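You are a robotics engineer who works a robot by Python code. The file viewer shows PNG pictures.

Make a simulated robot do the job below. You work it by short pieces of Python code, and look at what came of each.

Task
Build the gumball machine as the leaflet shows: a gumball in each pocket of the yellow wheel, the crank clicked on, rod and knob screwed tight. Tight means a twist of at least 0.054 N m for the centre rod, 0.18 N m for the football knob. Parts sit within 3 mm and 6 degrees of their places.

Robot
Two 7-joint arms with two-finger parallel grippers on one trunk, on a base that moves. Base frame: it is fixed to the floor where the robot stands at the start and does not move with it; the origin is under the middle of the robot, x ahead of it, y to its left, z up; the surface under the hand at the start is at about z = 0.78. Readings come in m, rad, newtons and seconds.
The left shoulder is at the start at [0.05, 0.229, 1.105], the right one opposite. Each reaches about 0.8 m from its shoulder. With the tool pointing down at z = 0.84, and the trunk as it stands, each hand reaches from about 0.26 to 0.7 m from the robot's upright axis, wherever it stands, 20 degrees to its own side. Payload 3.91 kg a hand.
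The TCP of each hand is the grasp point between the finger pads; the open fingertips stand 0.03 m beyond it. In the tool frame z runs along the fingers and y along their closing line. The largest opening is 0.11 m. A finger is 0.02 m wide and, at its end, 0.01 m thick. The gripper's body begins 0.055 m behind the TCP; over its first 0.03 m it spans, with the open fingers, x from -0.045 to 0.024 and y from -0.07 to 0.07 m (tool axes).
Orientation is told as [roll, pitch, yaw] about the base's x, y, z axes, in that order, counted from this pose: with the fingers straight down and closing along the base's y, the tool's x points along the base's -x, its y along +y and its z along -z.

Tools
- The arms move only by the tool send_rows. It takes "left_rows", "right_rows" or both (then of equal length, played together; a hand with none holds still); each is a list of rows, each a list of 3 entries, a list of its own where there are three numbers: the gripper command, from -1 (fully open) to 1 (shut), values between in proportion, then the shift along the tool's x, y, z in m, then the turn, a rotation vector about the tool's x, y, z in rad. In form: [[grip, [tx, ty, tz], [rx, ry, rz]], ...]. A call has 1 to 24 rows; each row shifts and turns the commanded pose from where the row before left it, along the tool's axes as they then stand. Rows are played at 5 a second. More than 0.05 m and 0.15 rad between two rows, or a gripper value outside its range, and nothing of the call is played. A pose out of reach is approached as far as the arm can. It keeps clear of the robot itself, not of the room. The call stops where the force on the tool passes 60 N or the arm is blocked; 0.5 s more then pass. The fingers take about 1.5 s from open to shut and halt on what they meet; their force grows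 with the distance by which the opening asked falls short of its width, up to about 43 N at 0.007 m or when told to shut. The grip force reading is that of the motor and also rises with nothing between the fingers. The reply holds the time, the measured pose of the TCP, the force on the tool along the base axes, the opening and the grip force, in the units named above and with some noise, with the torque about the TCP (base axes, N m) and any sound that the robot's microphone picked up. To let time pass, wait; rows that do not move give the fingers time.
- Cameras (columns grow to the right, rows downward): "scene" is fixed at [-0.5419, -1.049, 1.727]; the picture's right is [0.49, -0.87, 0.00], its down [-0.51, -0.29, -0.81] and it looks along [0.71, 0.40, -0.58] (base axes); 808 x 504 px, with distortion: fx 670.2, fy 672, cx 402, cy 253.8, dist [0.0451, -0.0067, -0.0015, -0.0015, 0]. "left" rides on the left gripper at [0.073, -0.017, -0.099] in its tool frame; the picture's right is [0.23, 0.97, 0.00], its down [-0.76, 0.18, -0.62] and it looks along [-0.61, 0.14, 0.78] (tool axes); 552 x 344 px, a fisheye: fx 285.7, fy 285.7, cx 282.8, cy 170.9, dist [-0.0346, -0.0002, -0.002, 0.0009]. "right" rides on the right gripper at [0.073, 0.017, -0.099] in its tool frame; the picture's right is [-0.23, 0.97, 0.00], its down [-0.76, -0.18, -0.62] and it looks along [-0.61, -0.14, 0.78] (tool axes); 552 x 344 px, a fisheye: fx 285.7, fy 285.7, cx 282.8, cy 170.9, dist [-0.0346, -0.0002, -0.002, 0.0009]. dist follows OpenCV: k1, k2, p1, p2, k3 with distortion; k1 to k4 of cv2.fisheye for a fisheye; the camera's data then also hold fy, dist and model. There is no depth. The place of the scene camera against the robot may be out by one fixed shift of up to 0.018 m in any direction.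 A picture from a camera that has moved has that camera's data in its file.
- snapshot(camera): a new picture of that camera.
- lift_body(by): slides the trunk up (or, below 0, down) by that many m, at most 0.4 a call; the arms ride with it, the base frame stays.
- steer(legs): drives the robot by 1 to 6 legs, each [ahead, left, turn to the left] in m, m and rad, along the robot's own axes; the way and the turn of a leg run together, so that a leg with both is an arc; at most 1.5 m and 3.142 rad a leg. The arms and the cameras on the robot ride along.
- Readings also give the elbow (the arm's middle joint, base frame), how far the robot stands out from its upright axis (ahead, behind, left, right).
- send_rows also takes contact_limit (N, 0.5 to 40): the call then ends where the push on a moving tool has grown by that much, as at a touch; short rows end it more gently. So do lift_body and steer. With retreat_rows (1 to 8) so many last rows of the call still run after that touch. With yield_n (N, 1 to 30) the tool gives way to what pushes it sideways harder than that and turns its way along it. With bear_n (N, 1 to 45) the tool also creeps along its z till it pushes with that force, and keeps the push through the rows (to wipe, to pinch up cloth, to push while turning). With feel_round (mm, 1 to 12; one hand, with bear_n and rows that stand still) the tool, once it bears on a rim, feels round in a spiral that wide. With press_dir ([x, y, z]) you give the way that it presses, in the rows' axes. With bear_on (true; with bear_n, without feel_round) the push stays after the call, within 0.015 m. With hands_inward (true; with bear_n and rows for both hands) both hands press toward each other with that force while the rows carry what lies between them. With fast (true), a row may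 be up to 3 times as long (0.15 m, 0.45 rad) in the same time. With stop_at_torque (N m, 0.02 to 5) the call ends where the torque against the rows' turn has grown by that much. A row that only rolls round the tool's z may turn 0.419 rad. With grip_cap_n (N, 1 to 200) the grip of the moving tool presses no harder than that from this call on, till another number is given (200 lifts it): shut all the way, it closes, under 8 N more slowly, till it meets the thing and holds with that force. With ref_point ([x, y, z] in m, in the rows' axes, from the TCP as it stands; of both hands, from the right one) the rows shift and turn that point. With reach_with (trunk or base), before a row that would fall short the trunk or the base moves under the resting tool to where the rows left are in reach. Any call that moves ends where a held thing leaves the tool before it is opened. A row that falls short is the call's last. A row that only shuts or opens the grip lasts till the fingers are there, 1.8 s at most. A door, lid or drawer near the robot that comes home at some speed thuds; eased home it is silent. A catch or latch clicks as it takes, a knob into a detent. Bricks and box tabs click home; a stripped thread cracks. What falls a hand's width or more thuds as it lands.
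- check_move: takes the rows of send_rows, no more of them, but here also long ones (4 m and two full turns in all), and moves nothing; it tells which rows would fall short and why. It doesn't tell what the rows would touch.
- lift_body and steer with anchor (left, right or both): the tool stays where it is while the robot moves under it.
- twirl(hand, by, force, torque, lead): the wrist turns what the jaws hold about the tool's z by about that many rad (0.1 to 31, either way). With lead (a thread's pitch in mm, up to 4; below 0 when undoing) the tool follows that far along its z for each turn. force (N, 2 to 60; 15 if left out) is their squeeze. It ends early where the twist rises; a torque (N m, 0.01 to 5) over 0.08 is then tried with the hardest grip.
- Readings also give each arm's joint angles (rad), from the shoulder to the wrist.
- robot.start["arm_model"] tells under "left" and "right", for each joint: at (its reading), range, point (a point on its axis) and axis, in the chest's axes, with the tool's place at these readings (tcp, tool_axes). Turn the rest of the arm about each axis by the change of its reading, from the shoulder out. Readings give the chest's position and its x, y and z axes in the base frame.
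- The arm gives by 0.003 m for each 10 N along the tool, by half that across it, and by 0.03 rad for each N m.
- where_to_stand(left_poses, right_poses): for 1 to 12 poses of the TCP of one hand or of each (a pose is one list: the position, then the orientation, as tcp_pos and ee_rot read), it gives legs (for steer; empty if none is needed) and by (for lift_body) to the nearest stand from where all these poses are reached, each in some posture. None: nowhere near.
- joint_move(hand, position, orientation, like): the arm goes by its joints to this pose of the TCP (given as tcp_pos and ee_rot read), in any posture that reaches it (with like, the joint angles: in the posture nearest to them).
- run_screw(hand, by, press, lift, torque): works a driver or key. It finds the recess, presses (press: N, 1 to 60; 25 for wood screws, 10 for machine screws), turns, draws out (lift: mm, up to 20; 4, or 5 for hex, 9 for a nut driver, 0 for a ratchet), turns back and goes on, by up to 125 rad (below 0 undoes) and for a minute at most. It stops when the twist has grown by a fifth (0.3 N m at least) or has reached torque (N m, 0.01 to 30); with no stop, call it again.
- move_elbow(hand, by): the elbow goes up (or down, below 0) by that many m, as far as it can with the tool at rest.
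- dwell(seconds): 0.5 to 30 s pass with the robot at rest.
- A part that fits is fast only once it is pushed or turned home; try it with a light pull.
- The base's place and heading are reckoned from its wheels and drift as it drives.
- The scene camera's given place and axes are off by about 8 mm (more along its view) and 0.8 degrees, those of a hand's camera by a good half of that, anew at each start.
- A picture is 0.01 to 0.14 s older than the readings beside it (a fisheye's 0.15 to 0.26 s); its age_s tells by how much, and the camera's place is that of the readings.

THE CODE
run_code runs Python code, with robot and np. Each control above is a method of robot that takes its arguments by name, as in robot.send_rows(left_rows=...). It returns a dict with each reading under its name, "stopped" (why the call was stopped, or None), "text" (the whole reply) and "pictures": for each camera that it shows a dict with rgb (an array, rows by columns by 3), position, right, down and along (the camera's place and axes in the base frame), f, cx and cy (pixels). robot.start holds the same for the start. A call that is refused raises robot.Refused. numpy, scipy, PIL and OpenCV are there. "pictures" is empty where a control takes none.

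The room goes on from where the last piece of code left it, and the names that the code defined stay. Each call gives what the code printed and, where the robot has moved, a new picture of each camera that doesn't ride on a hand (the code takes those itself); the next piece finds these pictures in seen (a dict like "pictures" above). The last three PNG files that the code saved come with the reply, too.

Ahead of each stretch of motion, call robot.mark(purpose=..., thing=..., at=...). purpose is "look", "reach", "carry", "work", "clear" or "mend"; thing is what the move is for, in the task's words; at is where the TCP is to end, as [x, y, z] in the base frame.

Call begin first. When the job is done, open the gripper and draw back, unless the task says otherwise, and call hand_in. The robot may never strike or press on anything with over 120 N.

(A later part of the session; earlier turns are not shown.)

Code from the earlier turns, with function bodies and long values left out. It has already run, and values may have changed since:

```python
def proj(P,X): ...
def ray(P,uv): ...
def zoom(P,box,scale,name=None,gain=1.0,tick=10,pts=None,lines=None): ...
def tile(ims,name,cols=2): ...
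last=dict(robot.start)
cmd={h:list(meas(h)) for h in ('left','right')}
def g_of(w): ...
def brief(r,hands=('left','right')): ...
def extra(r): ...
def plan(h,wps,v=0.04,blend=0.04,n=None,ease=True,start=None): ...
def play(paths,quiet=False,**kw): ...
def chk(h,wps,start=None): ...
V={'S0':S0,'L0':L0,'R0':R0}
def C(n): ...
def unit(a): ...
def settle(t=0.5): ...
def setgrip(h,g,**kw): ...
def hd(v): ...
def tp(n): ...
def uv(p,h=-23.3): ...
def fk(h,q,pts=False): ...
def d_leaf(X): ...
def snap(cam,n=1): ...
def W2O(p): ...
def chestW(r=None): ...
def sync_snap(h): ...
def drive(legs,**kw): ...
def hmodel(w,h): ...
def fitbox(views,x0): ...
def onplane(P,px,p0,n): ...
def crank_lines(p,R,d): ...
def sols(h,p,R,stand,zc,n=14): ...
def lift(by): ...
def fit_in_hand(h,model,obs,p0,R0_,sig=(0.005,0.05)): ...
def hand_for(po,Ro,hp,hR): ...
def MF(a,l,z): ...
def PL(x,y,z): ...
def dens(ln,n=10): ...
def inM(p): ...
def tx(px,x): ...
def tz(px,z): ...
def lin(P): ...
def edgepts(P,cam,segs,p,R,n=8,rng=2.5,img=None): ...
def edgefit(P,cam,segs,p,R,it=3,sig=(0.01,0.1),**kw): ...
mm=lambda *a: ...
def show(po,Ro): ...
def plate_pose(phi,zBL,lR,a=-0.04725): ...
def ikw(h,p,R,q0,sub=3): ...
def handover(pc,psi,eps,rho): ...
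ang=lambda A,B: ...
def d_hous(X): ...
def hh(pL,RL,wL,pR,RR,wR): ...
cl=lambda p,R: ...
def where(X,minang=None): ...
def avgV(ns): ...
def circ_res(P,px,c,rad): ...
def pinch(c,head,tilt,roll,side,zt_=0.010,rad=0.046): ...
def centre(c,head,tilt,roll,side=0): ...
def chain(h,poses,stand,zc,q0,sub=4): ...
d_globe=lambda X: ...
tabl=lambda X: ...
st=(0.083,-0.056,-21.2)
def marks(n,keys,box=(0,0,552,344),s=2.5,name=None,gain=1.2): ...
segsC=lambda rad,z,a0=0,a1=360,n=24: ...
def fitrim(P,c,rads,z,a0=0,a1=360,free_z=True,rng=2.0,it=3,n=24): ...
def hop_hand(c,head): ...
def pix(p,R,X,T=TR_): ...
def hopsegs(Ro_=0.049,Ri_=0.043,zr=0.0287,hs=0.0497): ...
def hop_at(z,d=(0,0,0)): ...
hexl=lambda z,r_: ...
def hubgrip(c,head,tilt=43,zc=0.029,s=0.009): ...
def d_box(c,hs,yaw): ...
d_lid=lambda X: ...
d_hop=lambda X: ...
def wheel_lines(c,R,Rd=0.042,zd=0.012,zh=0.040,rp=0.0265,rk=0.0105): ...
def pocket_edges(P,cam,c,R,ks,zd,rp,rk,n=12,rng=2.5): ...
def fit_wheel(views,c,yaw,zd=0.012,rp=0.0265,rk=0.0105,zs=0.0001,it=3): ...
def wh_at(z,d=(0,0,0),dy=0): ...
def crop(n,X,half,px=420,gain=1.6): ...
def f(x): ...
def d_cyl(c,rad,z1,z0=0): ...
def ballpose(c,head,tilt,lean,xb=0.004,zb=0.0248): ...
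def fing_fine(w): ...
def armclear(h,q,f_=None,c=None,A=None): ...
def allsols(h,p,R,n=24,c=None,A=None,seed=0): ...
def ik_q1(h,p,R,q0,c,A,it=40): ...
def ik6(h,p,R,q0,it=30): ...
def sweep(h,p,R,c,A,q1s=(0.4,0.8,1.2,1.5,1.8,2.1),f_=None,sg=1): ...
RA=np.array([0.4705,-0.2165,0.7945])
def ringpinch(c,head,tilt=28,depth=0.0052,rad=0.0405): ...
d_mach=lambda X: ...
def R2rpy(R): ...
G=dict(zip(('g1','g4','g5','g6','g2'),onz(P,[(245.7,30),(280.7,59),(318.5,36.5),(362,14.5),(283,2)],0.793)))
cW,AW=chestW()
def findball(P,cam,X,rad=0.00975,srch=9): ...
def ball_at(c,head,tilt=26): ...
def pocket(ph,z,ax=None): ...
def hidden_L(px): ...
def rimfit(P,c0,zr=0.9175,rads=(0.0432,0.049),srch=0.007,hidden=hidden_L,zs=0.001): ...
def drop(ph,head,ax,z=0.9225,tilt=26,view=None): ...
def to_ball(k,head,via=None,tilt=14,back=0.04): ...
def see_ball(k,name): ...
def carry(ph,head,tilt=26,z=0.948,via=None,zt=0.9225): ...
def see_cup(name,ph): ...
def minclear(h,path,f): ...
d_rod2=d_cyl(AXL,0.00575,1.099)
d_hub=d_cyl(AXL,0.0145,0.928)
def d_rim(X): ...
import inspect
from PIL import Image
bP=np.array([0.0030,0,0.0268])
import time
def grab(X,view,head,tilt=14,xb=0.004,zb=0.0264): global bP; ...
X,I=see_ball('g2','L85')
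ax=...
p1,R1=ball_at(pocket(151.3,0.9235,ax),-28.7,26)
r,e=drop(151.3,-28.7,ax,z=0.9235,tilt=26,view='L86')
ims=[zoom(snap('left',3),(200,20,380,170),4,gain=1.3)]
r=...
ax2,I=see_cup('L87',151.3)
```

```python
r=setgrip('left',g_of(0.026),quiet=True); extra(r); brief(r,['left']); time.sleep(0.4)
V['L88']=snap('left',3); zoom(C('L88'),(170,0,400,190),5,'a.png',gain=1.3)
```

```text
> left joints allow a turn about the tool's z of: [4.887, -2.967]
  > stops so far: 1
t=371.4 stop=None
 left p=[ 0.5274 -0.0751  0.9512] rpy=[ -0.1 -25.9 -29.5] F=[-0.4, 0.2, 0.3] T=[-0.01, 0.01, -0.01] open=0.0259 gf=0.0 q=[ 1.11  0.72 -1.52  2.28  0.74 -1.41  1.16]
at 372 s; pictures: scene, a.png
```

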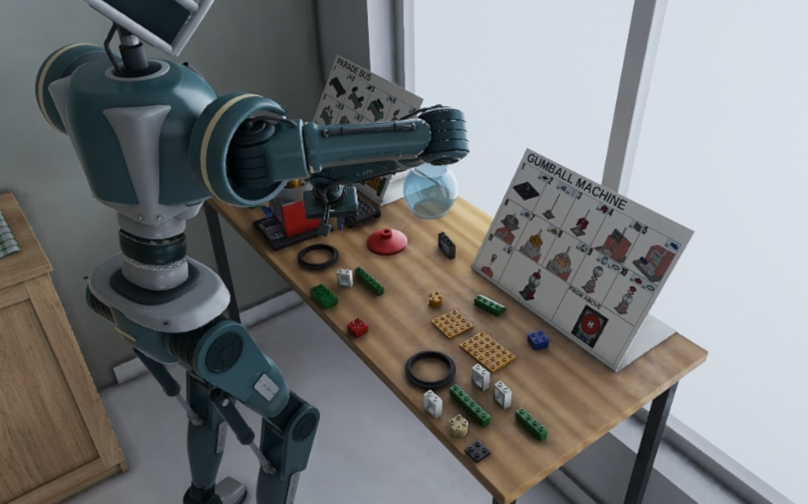

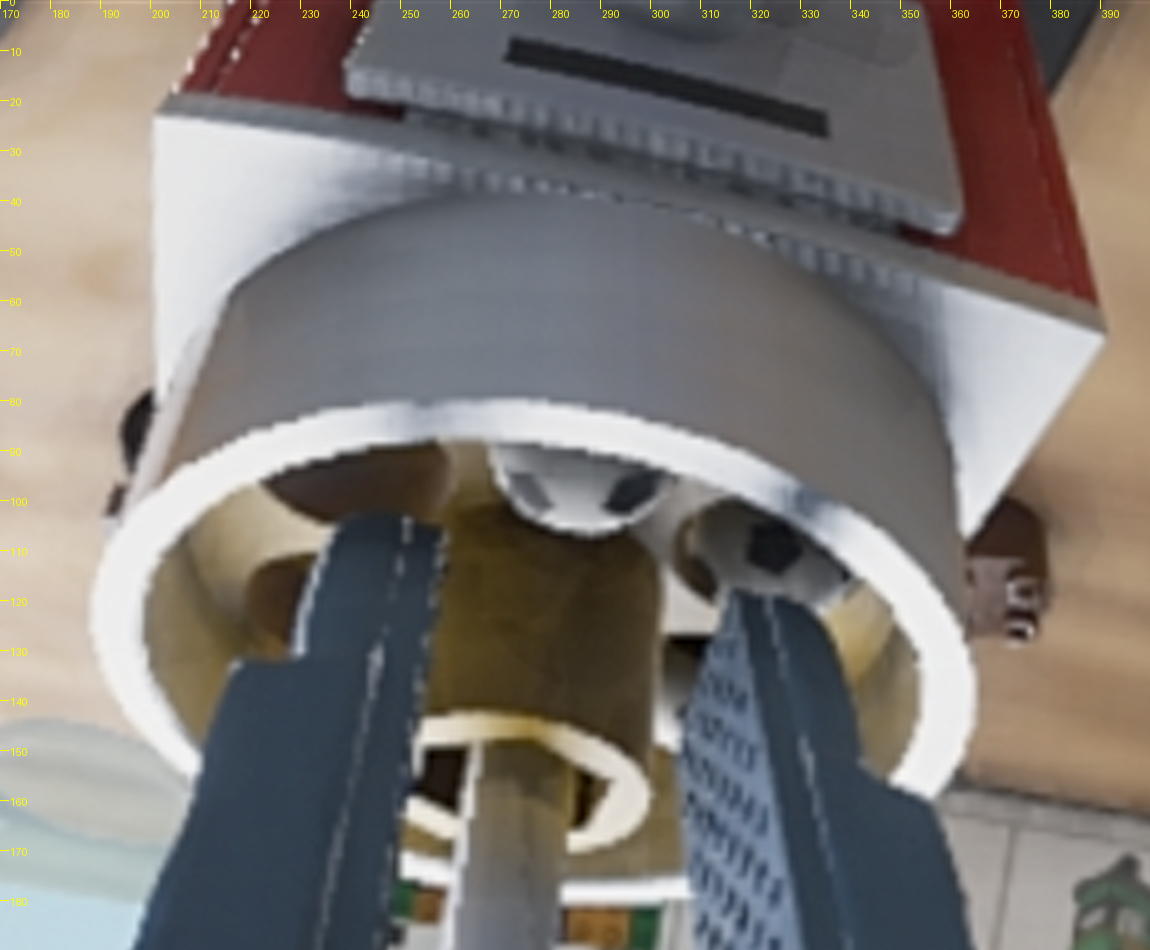

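```python
bP0=bP.copy()
for ph,hdg,tilt,z,xb in [(-148.7,31.3,26,0.9235,0.004),(-148.7,21,27,0.928,0.003),(-148.7,11,28,0.930,0.003),(-88.7,69,28,0.930,0.003),(-88.7,61,29,0.931,0.001),(-88.7,56,31,0.933,-0.001),(-88.7,50,31,0.934,-0.003)]:
    bP=np.array([xb,0,0.0264]); p1,R1=ball_at(pocket(ph,z),hdg,tilt); w=[(p1,R1,g_of(0.026))]
    print(ph,hdg,'rod',minclear('left',w,d_rod2),'hub',minclear('left',w,d_hub),'rim',minclear('left',w,d_rim),'hh',hh(p1,R1,0.026,cmd['right'][0],cmd['right'][1],0.02))
    chk('left',[(cmd['left'][0]+[-0.02,0,0.04],cmd['left'][1]),ball_at(pocket(-150,0.975)+0.04*unit(-170),10,26),ball_at(pocket(ph,z+0.03)+0.02*unit(ph),hdg,tilt),(p1,R1)])
bP=bP0
```

```text
-148.7 31.3 rod [13.] hub [4.] rim [4.] hh [(39, ('cam', 'body')), (59, ('cam', 'block')), (62, ('cam', 'wrist'))]
every row is in reach
-148.7 21 rod [10.] hub [3.] rim [3.] hh [(54, ('cam', 'body')), (83, ('cam', 'block')), (83, ('cam', 'wrist'))]
every row is in reach
-148.7 11 rod [7.] hub [4.] rim [5.] hh [(75, ('cam', 'body')), (90, ('body', 'block')), (93, ('body', 'body'))]
every row is in reach
-88.7 69 rod [7.] hub [3.] rim [5.] hh [(42, ('cam', 'block')), (58, ('cam', 'wrist')), (63, ('cam', 'body'))]
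every row is in reach
-88.7 61 rod [7.] hub [4.] rim [5.] hh [(30, ('cam', 'block')), (46, ('cam', 'wrist')), (51, ('cam', 'body'))]
every row is in reach
-88.7 56 rod [7.] hub [5.] rim [6.] hh [(20, ('cam', 'block')), (39, ('cam', 'wrist')), (41, ('cam', 'body'))]
every row is in reach
-88.7 50 rod [7.] hub [5.] rim [6.] hh [(18, ('cam', 'block')), (36, ('cam', 'body')), (37, ('cam', 'wrist'))]
every row is in reach
at 372 s; pictures: scene
```

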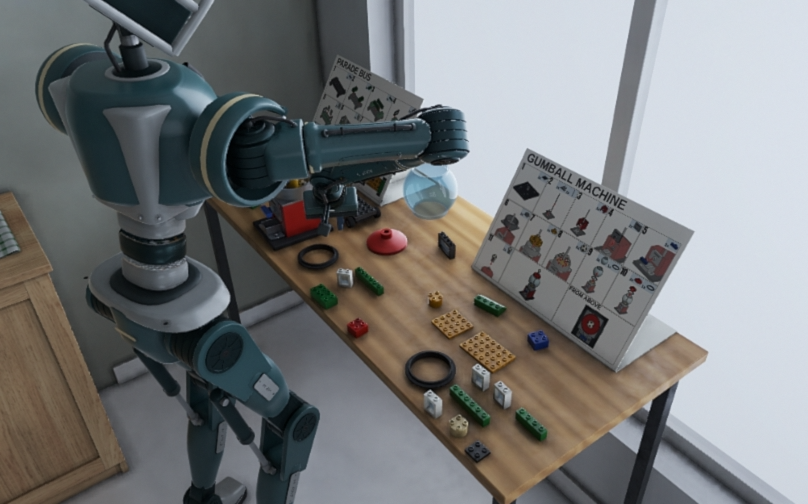

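```python
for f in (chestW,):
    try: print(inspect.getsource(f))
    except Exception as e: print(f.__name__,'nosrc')
print(cW, uv(cW), hd(AW[:,0]), last['left_joint angles'], last['right_joint angles'])
try: print(chestW())
except Exception as e: print(e)
st=(uv(cW)[0],uv(cW)[1],hd(AW[:,0])); q0=np.array(last['left_joint angles'])
def lchain(poses,q0=q0,zc=None): return chain('left',poses,st,zc or cW[2],q0)
for ph,hdg,tilt,z,xb in [(-148.7,31.3,26,0.9235,0.004),(-148.7,21,27,0.928,0.003),(-148.7,11,28,0.930,0.003),(-88.7,69,28,0.930,0.003),(-88.7,61,29,0.931,0.001),(-88.7,56,31,0.933,-0.001),(-88.7,50,31,0.934,-0.003)]:
    bP=np.array([xb,0,0.0264]); p1,R1=ball_at(pocket(ph,z),hdg,tilt)
    o=lchain([ball_at(pocket(-150,0.975)+0.04*unit(-170),10,26),(p1,R1)]); q=o[-1][0]
    Pw=fk('left',q,True)[2]@AW.T+cW
    print(ph,hdg,np.round(q,2),round(o[-1][1],1),round(o[-1][2],2),armclear('left',q),'elbow',np.round(Pw[3],3),'wrist',np.round(Pw[5],3))
bP=bP0
```

```text
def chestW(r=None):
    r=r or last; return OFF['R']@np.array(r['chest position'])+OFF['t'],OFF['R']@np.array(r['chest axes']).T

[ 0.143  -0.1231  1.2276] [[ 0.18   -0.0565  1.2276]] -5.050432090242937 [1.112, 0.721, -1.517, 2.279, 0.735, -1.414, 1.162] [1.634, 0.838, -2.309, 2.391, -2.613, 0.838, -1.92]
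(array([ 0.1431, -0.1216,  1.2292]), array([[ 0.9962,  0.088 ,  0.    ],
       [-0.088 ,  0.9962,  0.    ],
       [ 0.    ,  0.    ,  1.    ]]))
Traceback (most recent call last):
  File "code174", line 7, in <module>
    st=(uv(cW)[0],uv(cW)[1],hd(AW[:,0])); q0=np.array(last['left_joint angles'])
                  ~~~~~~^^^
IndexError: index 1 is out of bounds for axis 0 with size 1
at 372 s; pictures: none, as the robot has not moved
```

```python
cW,AW=chestW()
st=(uv(cW)[0][0],uv(cW)[0][1],hd(AW[:,0])); q0=np.array(last['left_joint angles'])
def lchain(poses,q0=q0,zc=None): return chain('left',poses,st,zc or cW[2],q0)
for ph,hdg,tilt,z,xb in [(-148.7,31.3,26,0.9235,0.004),(-148.7,21,27,0.928,0.003),(-148.7,11,28,0.930,0.003),(-88.7,69,28,0.930,0.003),(-88.7,61,29,0.931,0.001),(-88.7,56,31,0.933,-0.001),(-88.7,50,31,0.934,-0.003)]:
    bP=np.array([xb,0,0.0264]); p1,R1=ball_at(pocket(ph,z),hdg,tilt)
    o=lchain([ball_at(pocket(-150,0.975)+0.04*unit(-170),10,26),(p1,R1)]); q=o[-1][0]
    Pw=fk('left',q,True)[2]@AW.T+cW
    print(ph,hdg,np.round(q,2),round(o[-1][1],1),round(o[-1][2],2),armclear('left',q),'elbow',np.round(Pw[3],3),'wrist',np.round(Pw[5],3))
bP=bP0
qr=np.array(last['right_joint angles']); print(np.round(fk('right',qr,True)[2]@AW.T+cW,3))
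```

```text
-148.7 31.3 [ 1.4   0.27 -1.78  2.    1.   -1.75  2.4 ] 0.0 0.26 (40, 45, 176) elbow [0.516 0.14  1.173] wrist [ 0.452 -0.149  1.12 ]
-148.7 21 [ 1.41  0.3  -1.8   2.07  0.94 -1.71  2.26] 0.0 0.3 (51, 49, 187) elbow [0.515 0.15  1.176] wrist [ 0.44  -0.136  1.122]
-148.7 11 [ 1.41  0.35 -1.81  2.13  0.86 -1.67  2.12] 0.0 0.34 (60, 52, 201) elbow [0.513 0.164 1.176] wrist [ 0.432 -0.121  1.122]
-88.7 69 [ 1.42  0.1  -1.75  1.63  1.27 -1.86  2.84] 0.0 0.15 (7, 51, 131) elbow [0.519 0.088 1.18 ] wrist [ 0.518 -0.207  1.122]
-88.7 61 [ 1.43  0.1  -1.77  1.68  1.21 -1.85  2.75] 0.0 0.16 (12, 55, 132) elbow [0.52  0.088 1.181] wrist [ 0.503 -0.206  1.121]
-88.7 56 [ 1.44  0.09 -1.8   1.71  1.19 -1.85  2.71] 0.0 0.16 (17, 61, 129) elbow [0.52  0.083 1.185] wrist [ 0.491 -0.208  1.118]
-88.7 50 [ 1.44  0.1  -1.8   1.76  1.14 -1.83  2.64] 0.0 0.17 (21, 62, 133) elbow [0.52  0.088 1.185] wrist [ 0.48  -0.202  1.118]
[[ 0.178 -0.29   1.229]
 [ 0.173 -0.354  1.229]
 [ 0.229 -0.428  1.233]
 [ 0.371 -0.593  1.23 ]
 [ 0.388 -0.513  1.176]
 [ 0.387 -0.332  1.081]
 [ 0.407 -0.316  1.033]]
at 372 s; pictures: none, as the robot has not moved
```

```python
l0,R0_=cmd['left']
for k,hdg in (('g3',-8),('g6',-8)):
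    pg,Rg=ballpose(G[k],hdg,14,0,xb=0.003,zb=0.026)
    via=[ball_at(pocket(151.3,0.985)+0.07*unit(105),-26,24)+(g_of(0.03),)]
    wl=[(l0-0.04*R0_[:,2]+[0,0,0.005],R0_,g_of(0.027))]+via+[(pg-0.085*Rg[:,2]+0.03*unit(-105)+[0,0,0.015],Rg,g_of(0.033)),(pg-0.04*Rg[:,2],Rg,g_of(0.033)),(pg,Rg,0),(pg+[0,0,0.06],Rg,0),
        ball_at(pocket(151.3,0.985)+0.04*unit(150),5,27)+(0,),ball_at(pocket(-148.7,0.97)+0.02*unit(-170),18,27)+(0,),ball_at(pocket(-148.7,0.929),18,27)+(0,)]
    print(k,hdg); chk('left',wl)
    pa=plan('left',wl,v=0.042,blend=0.04); print(minclear('left',pa,d_rod2),minclear('left',pa,d_leaf).min(),minclear('left',pa,d_mach))
    print([ (np.round(o[0],2),round(o[2],2)) for o in lchain([w[:2] for w in wl])][3:5])
```

```text
g3 -8
every row is in reach
[ 19.  35.  59.  85. 108. 139. 173. 210. 247. 286. 324. 353. 370. 372. 360. 323. 284. 246. 209. 171. 135.  99.  67.  47.  31.  30.  32.  21.  15.] 259.0 [ 18.  49.  65.  73.  92. 122. 153. 187. 220. 251. 281. 302. 313. 315. 306. 272. 237. 204. 172. 138. 105.  78.  52.  45.  54.  55.  44.  18.   5.]
[(array([ 1.03,  1.31, -1.5 ,  1.43,  1.46, -0.86,  0.1 ]), np.float64(1.07)), (array([ 0.95,  1.21, -1.49,  1.3 ,  1.47, -0.79,  0.06]), np.float64(1.08))]
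g6 -8
every row is in reach
[ 19.  35.  58.  80. 101. 131. 166. 202. 240. 278. 315. 342. 358. 361. 349. 312. 274. 236. 199. 163. 128.  93.  61.  42.  29.  30.  32.  21.  15.] 253.0 [ 18.  49.  65.  72.  88. 117. 149. 183. 212. 242. 272. 293. 306. 309. 300. 265. 230. 197. 165. 135. 102.  72.  47.  43.  54.  55.  44.  18.   5.]
[(array([ 1.05,  1.19, -1.47,  1.31,  1.45, -0.91,  0.1 ]), np.float64(1.09)), (array([ 0.98,  1.09, -1.45,  1.17,  1.47, -0.85,  0.04]), np.float64(1.11))]
at 372 s; pictures: scene
```

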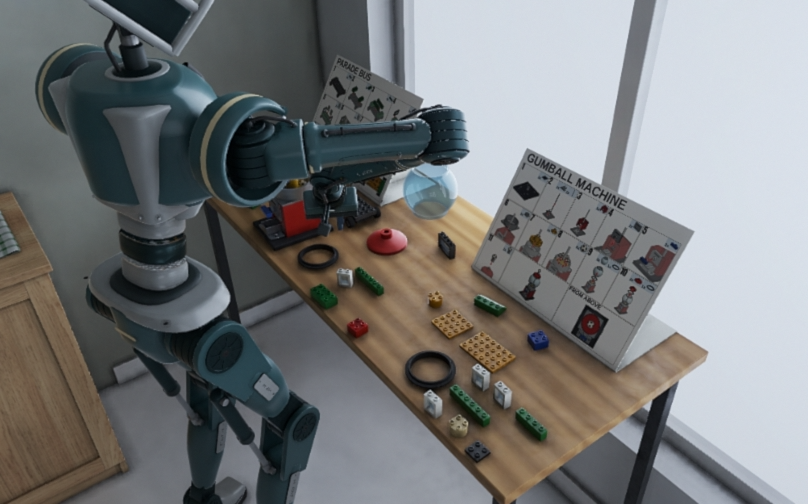

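```python
r=to_ball('g6',-8,via=[ball_at(pocket(151.3,0.985)+0.07*unit(105),-26,24)+(g_of(0.03),)])
X,I=see_ball('g6','L89'); I.save('a.png')
```

```text
14 rod 19.0 mach 49.0
t=375.3 stop=None
 left p=[0.6818 0.3178 0.8596] rpy=[  0.1 -13.9  -8.7] F=[0.9, 0.4, -0.2] T=[-0.01, 0.04, 0.02] open=0.0327 gf=0.1 q=[ 1.03  1.19 -1.43  1.31  1.44 -0.92  0.1 ]
g6 [280.1  94. ] 36 shift [0.8 0.7 0. ] dia 20.7
at 375 s; pictures: scene, a.png
```

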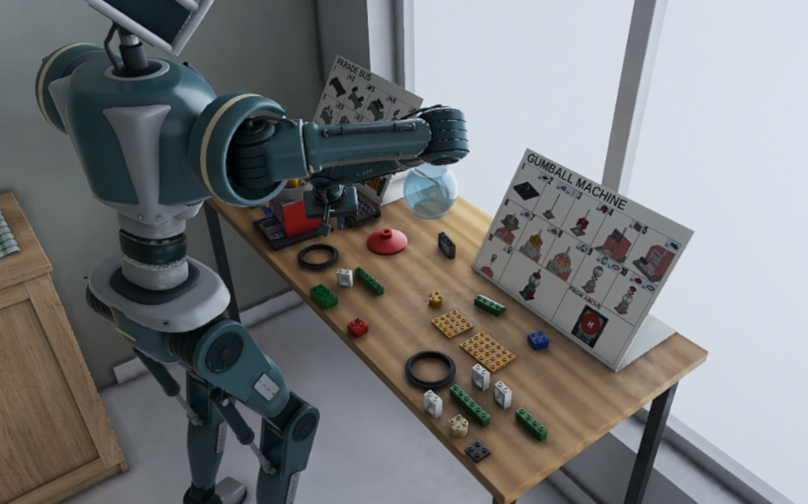

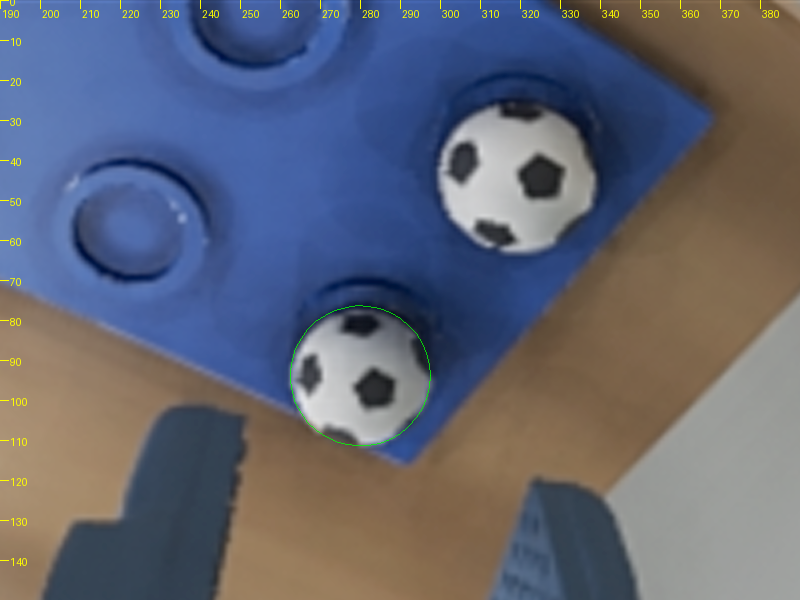

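```python
def grab(X,view,head,tilt=14,xb=0.004,zb=0.0266):
    global bP
    a,b=tp(view); cmd['left'][0]=a
    pg,Rg=ballpose(X,head,tilt,0,xb=xb,zb=zb); d0=(pg-a)@Rg[:,2]
    r=play({'left':[(pg-d*Rg[:,2],Rg,g_of(0.030)) for d in (d0*0.68,d0*0.3,d0*0.07,0)]},quiet=True)
    V['Lg']=snap('left',3); a,b=tp('Lg'); bP=b.T@(X-a); print('before closing',np.round(bP*1000,1))
    if not (0.0253<bP[2]<0.0278 and abs(bP[1])<0.003): return None
    r=setgrip('left',1,grip_cap_n=12,quiet=True)
    V['Lg']=snap('left',3); a,b=tp('Lg'); bP=b.T@(X-a); bP[1]=0; print('ball in tool',np.round(bP*1000,1),'opening',r['left_opening'],r['left_wrist_force'])
    return r
r=grab(X,'L89',-8,xb=0.003)
HD5=18
def carry5():
    global ax
    pa=carry(-148.7,HD5,tilt=27,z=0.953,via=[ball_at(pocket(151.3,0.985)+0.04*unit(150),5,27)+(1,),ball_at(pocket(-148.7,0.972)+0.02*unit(-170),HD5,27)+(1,)])
    robot.mark(purpose='carry',thing='gumball',at=W2O(ball_at(pocket(-148.7,0.928),HD5,27)[0]))
    r=play({'left':pa},quiet=True); settle(); brief(last,['left'])
    ax,I=see_cup('L90',-148.7); I.save('a.png')
if r and 0.0175<r['left_opening']<0.0195: carry5()
else: zoom(C('Lg'),(190,40,390,190),5,'a.png',gain=1.3)
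```

```text
before closing [ 1.3 -0.2 25.3]
at 376 s; pictures: scene, a.png
```

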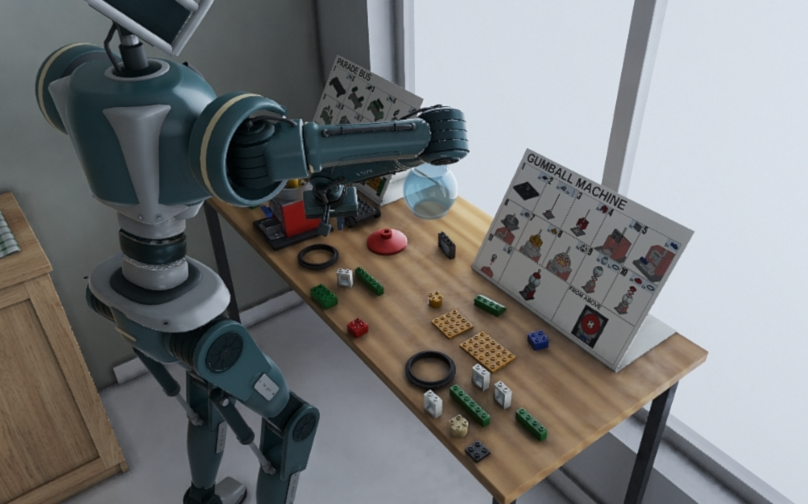

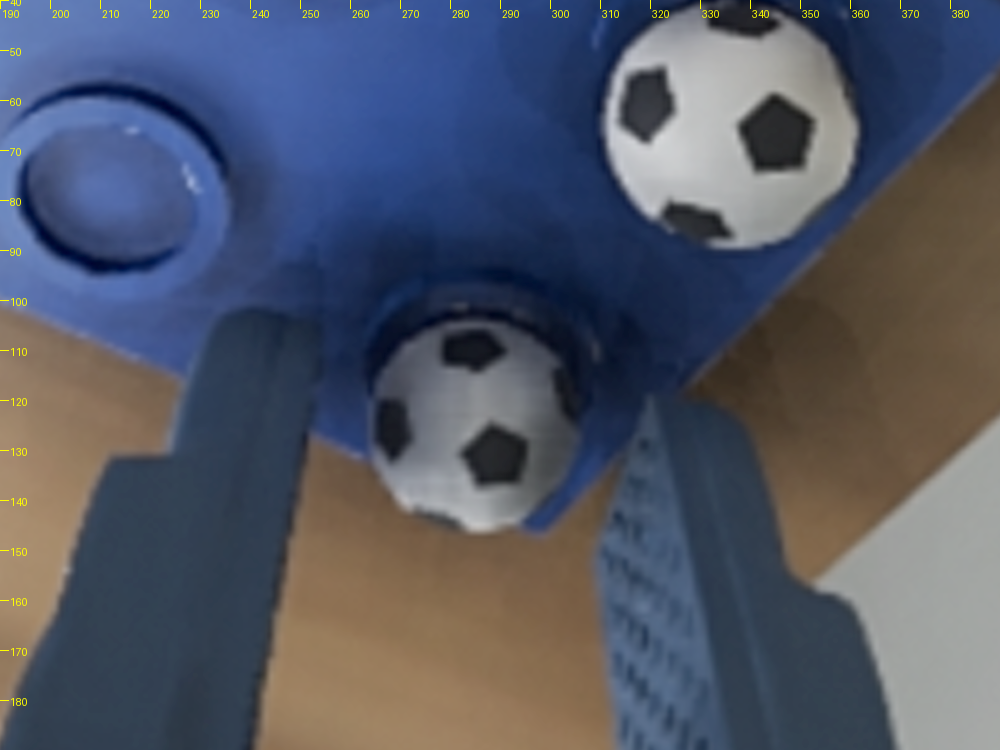

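```python
r=setgrip('left',1,grip_cap_n=12,quiet=True)
V['Lg']=snap('left',4); print('opening',r['left_opening'],r['left_wrist_force'])
def ball_in_tool(view,zb=0.0262):
    P=C(view); a,b=tp(view); q,al,n=findball(P,P,a+b@[0.003,0,zb],rad=0.0102)
    d=ray(P,np.array([q]))[0] if ray(P,np.array([q])).ndim==2 else ray(P,np.array([q]))
    o=b.T@(P['position']-a); d=b.T@d; s=(zb-o[2])/d[2]; p=o+s*d
    print('px',np.round(q,1),n,'tool',np.round(p*1000,1),'by size',np.round((o+d/np.linalg.norm(d)*0.0102/np.sin(al))*1000,1)); return p
for v in ('L72','L75','L82','L86','Lg'): p=ball_in_tool(v)
bP=np.array([p[0],0,p[2]])
if 0.0175<r['left_opening']<0.0195 and abs(p[0]-0.003)<0.003: carry5()
else: zoom(C('Lg'),(190,40,390,190),5,'a.png',gain=1.3)
```

```text
opening 0.0187 [0.1, -0.2, 0.8]
px [285.4 126.3] 22 tool [ 3.5  0.1 26.2] by size [ 4.1 -0.  25.2]
px [286.3 125.4] 22 tool [ 4.1  0.4 26.2] by size [ 2.2  0.9 29.7]
px [286.6 124.7] 25 tool [ 4.5  0.4 26.2] by size [ 2.1  1.1 30.5]
px [285.3 122.9] 21 tool [ 5.3 -0.4 26.2] by size [ 5.8 -0.5 25.2]
px [283.8 128.3] 27 tool [ 2.3 -0.3 26.2] by size [ 1.7 -0.2 27.2]
16 rod [45. 46. 33. 28. 19.  9.] mach 29.0 leaf 259.0
t=381.6 stop=None
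 left p=[ 0.5272 -0.11    0.9781] rpy=[  0.1 -26.7  17.1] F=[1.0, -0.8, -0.2] T=[-0.01, 0.0, 0.03] open=0.0187 gf=10.8 q=[ 1.42  0.33 -1.71  2.1   0.97 -1.76  2.18]
cup [ 0.5542 -0.0858  0.9184] 0.54 ball vs pocket [ 2.4 -0.7 30.8] arm (61, 54, 197) [ 1.42  0.33 -1.71  2.1   0.97 -1.76  2.18]
at 382 s; pictures: scene, a.png
```

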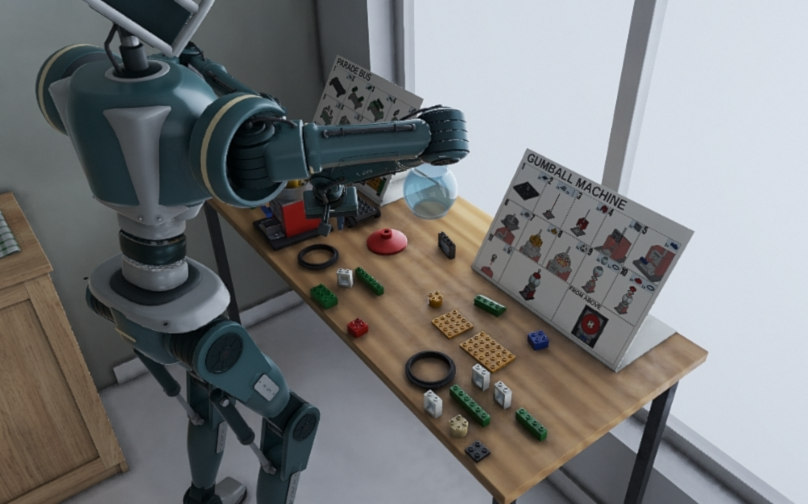

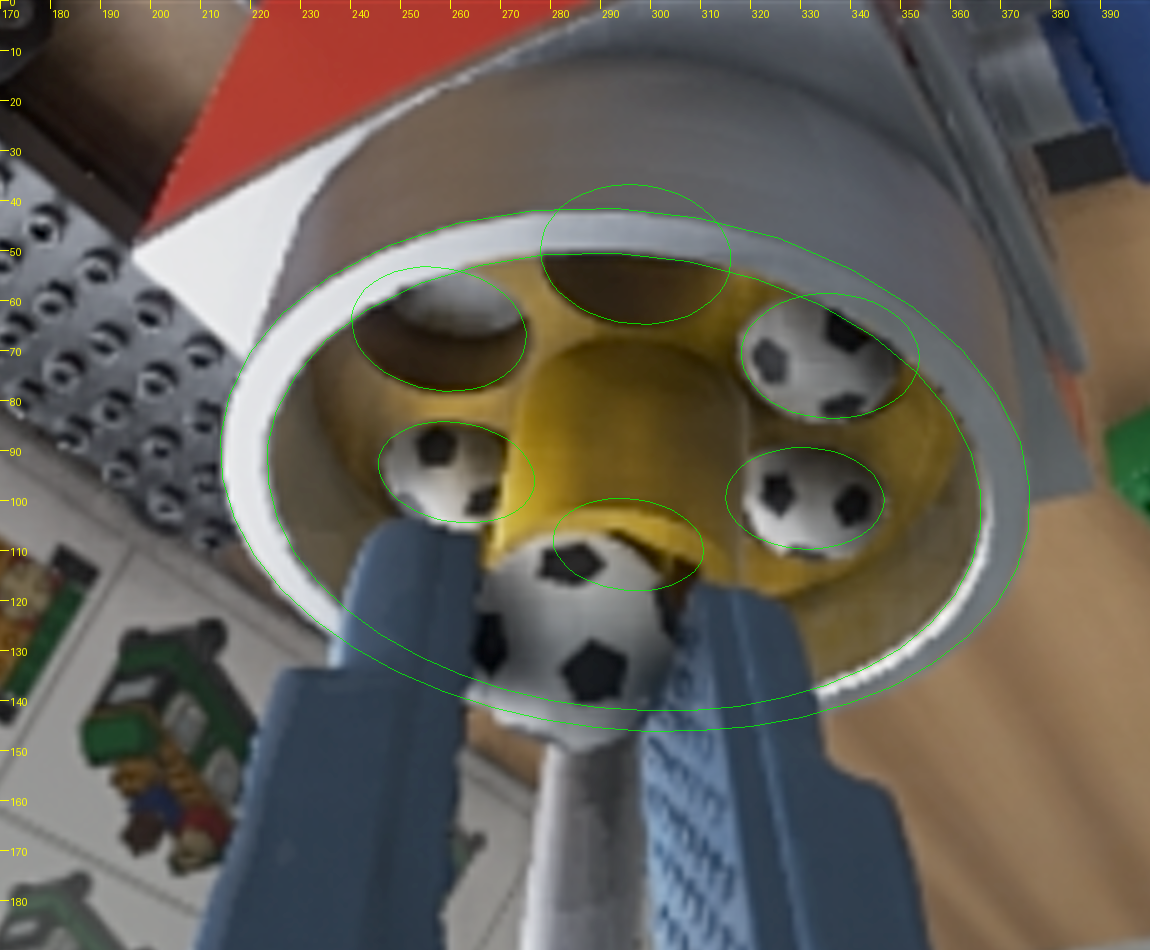

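```python
def drop_release(ph,head,z,tilt,view,name):
    global ax
    p1,R1=ball_at(pocket(ph,z,ax),head,tilt); w=[(p1,R1,g_of(0.026))]
    cl=[minclear('left',w,f)[0] for f in (d_rod2,d_hub,d_rim)]; print('clear',cl); assert min(cl)>=2
    r,e=drop(ph,head,ax,z=z,tilt=tilt,view=view)
    ax2,I=see_cup(name,ph); a,b=tp(name); e2=a+b@bP-pocket(ph,z,ax2); ims=[I]
    if np.linalg.norm(e2[:2])<0.0016 and not r['stopped']:
        r=setgrip('left',g_of(0.026),quiet=True); extra(r); brief(r,['left']); time.sleep(0.4)
        ims.append(zoom(snap('left',3),(170,0,400,190),5,gain=1.3))
    tile([i.resize((805,665)) for i in ims],'a.png'); return e2
e2=drop_release(-148.7,HD5,0.9285,27,'L90','L91')
```

```text
clear [np.float64(9.0), np.float64(3.0), np.float64(4.0)]
ball error [ 0.3 -1.8  0.4] None
cup [ 0.5539 -0.0874  0.9158] 0.62 ball vs pocket [ 0.6 -0.2  6.4] arm (53, 48, 192) [ 1.37  0.33 -1.76  2.09  0.91 -1.73  2.19]
  > left joints allow a turn about the tool's z of: [5.585, -1.047]
  > stops so far: 1
t=383.5 stop=None
 left p=[ 0.5229 -0.1102  0.9532] rpy=[  0.  -26.7  17.1] F=[0.1, -0.1, -0.5] T=[0.0, 0.01, -0.03] open=0.0259 gf=0.0 q=[ 1.37  0.33 -1.76  2.09  0.91 -1.73  2.19]
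at 384 s; pictures: scene, a.png
```

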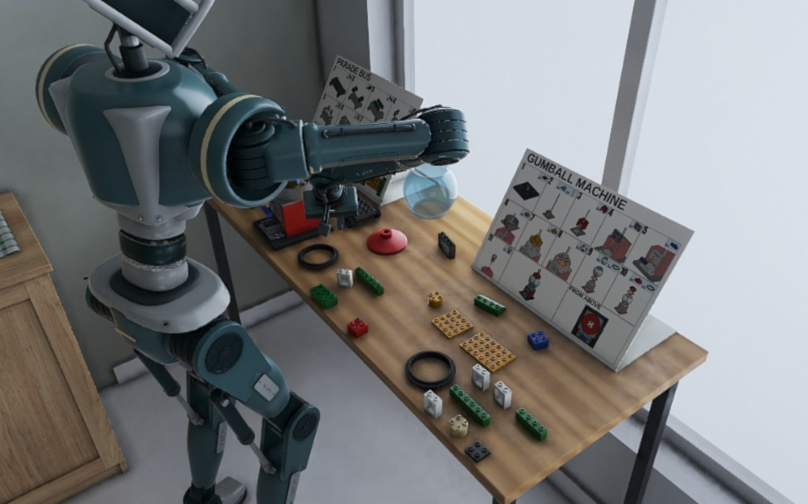

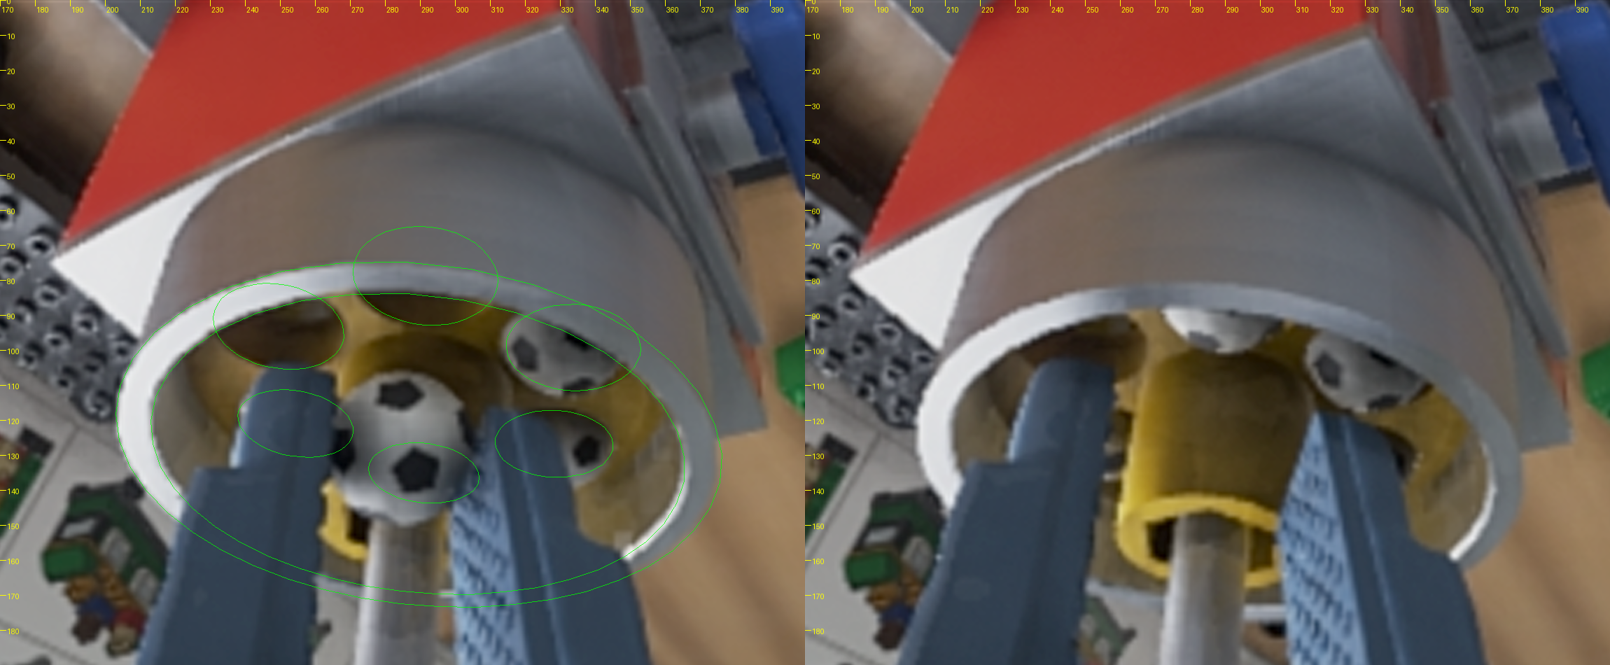

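```python
V['R71']=snap('right',8); P=C('R71'); print(tp('R71'))
Image.fromarray(P['rgb']).resize((1104,688)).save('b.png')
q=proj(P,RA[None])[0]; print(q)
zoom(P,(q[0]-80,max(0,q[1]-60),q[0]+80,q[1]+60),8,'a.png',gain=2.0)
```

```text
(array([ 0.4564, -0.2761,  0.913 ]), array([[-0.6927, -0.6193,  0.3696],
       [-0.5447,  0.7851,  0.2947],
       [-0.4727,  0.0029, -0.8812]]))
[325.0866  41.3828]
at 384 s; pictures: b.png, a.png
```

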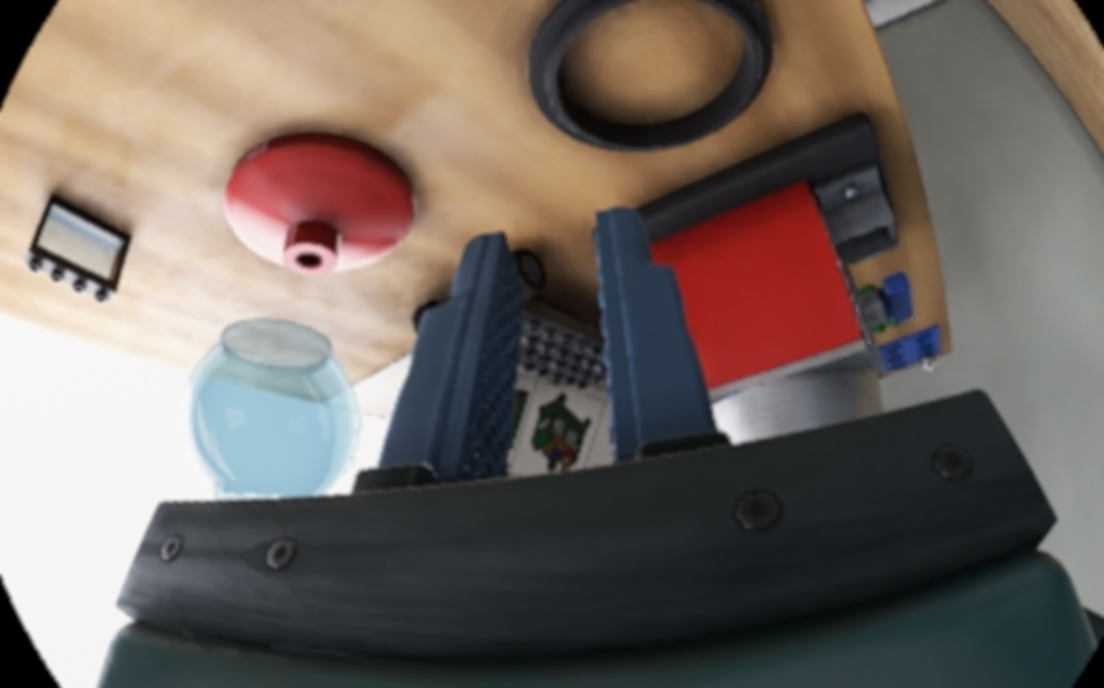

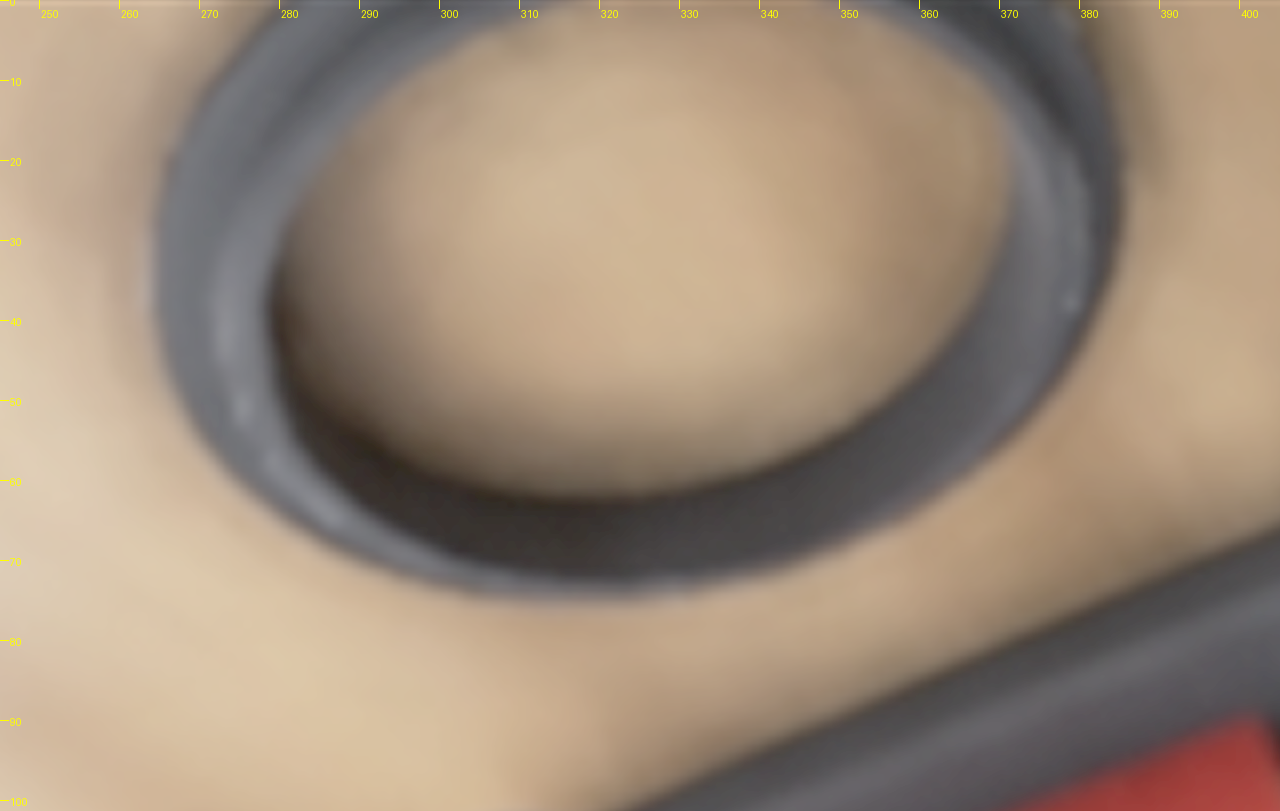

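```python
ims=[]
for k in V:
    if k[0] in 'LR' and k[1:].isdigit():
        P=C(k); d=RA-P['position']; 
        if d@P['along']/np.linalg.norm(d)>0.5:
            q=proj(P,RA[None])[0]
            if 30<q[0]<520 and 20<q[1]<200 and np.linalg.norm(d)<0.34: print(k,np.round(q),round(np.linalg.norm(d),3),round(np.degrees(np.arcsin(-d[2]/np.linalg.norm(d)))),end=' | ')
P=C('L82'); q=proj(P,RA[None])[0]
zoom(P,(q[0]-50,q[1]-38,q[0]+50,q[1]+38),12,'a.png',gain=2.2)
```

```text
R5 [202. 138.] 0.22 55 | R6 [100. 186.] 0.241 36 | R7 [ 93. 195.] 0.234 34 | R8 [ 94. 196.] 0.233 34 | L17 [363. 105.] 0.338 36 | L18 [363. 106.] 0.338 36 | L19 [363. 106.] 0.338 36 | L20 [363. 106.] 0.338 36 | R28 [373.  29.] 0.313 41 | L29 [474. 141.] 0.308 34 | R29 [373.  30.] 0.313 41 | L30 [478. 154.] 0.3 31 | R30 [373.  30.] 0.313 41 | R31 [373.  30.] 0.313 41 | R33 [373.  30.] 0.313 41 | R34 [373.  30.] 0.313 41 | R35 [373.  30.] 0.313 41 | R36 [373.  30.] 0.313 41 | R37 [373.  29.] 0.313 41 | R38 [373.  30.] 0.313 41 | R39 [373.  30.] 0.313 41 | R40 [171. 135.] 0.313 58 | R42 [170. 134.] 0.312 58 | R43 [172. 134.] 0.314 58 | L44 [427. 182.] 0.284 27 | L45 [428. 190.] 0.274 28 | L46 [430. 193.] 0.273 28 | L47 [431. 194.] 0.272 28 | R68 [327.  39.] 0.224 48 | R69 [325.  39.] 0.223 48 | R70 [325.  41.] 0.224 48 | L73 [194.  94.] 0.335 37 | L83 [393.  93.] 0.323 40 | L84 [394.  94.] 0.323 39 | R71 [325.  41.] 0.224 48 |
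at 384 s; pictures: a.png
```

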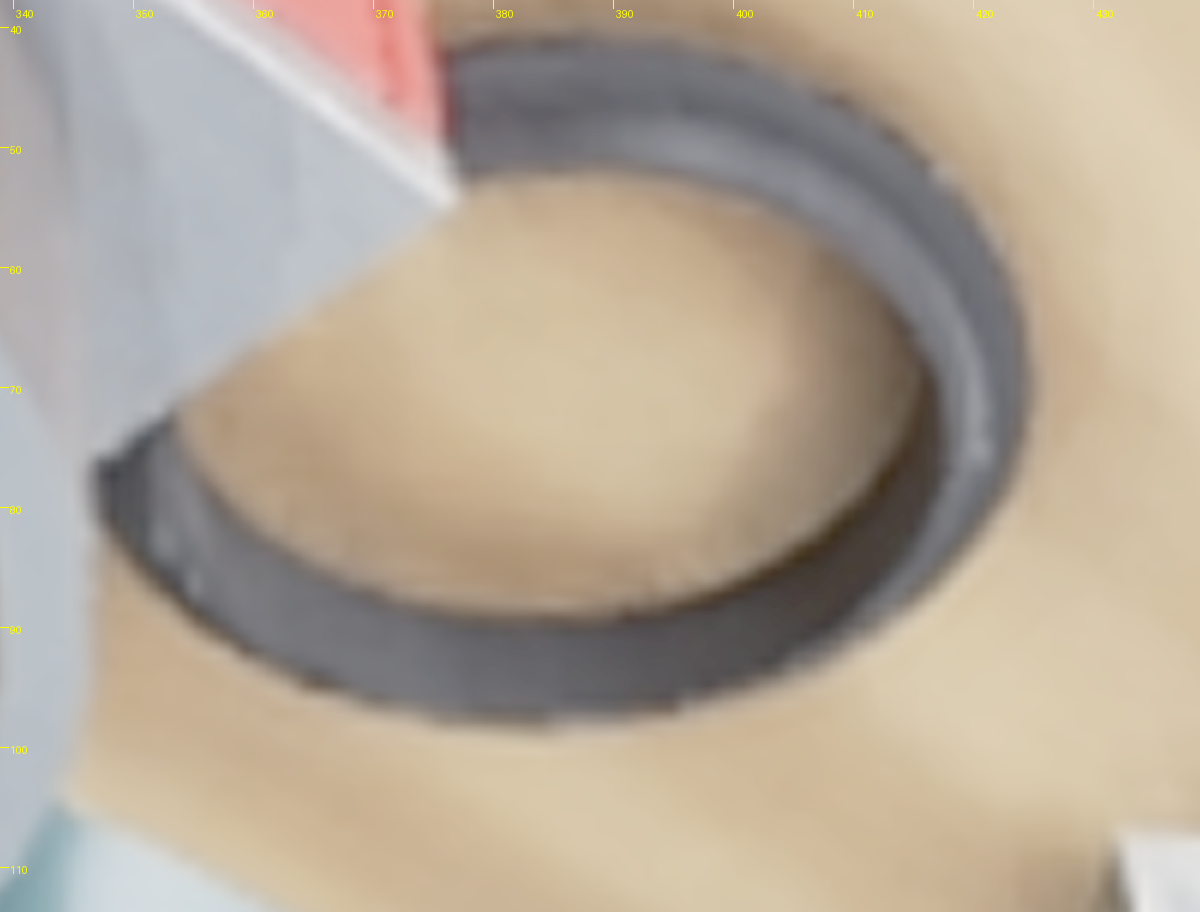

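```python
ims=[]
for k in ('R5','R6','R8','L45','L30','L84'):
    P=C(k); q=proj(P,RA[None])[0]; s=0.068*P['f']/np.linalg.norm(RA-P['position'])
    ims.append(zoom(P,(q[0]-s,q[1]-s*0.75,q[0]+s,q[1]+s*0.75),400/s,gain=2.4,tick=0))
tile(ims[:4],'a.png'); tile(ims[4:],'b.png')
```

```text
at 384 s; pictures: a.png, b.png
```

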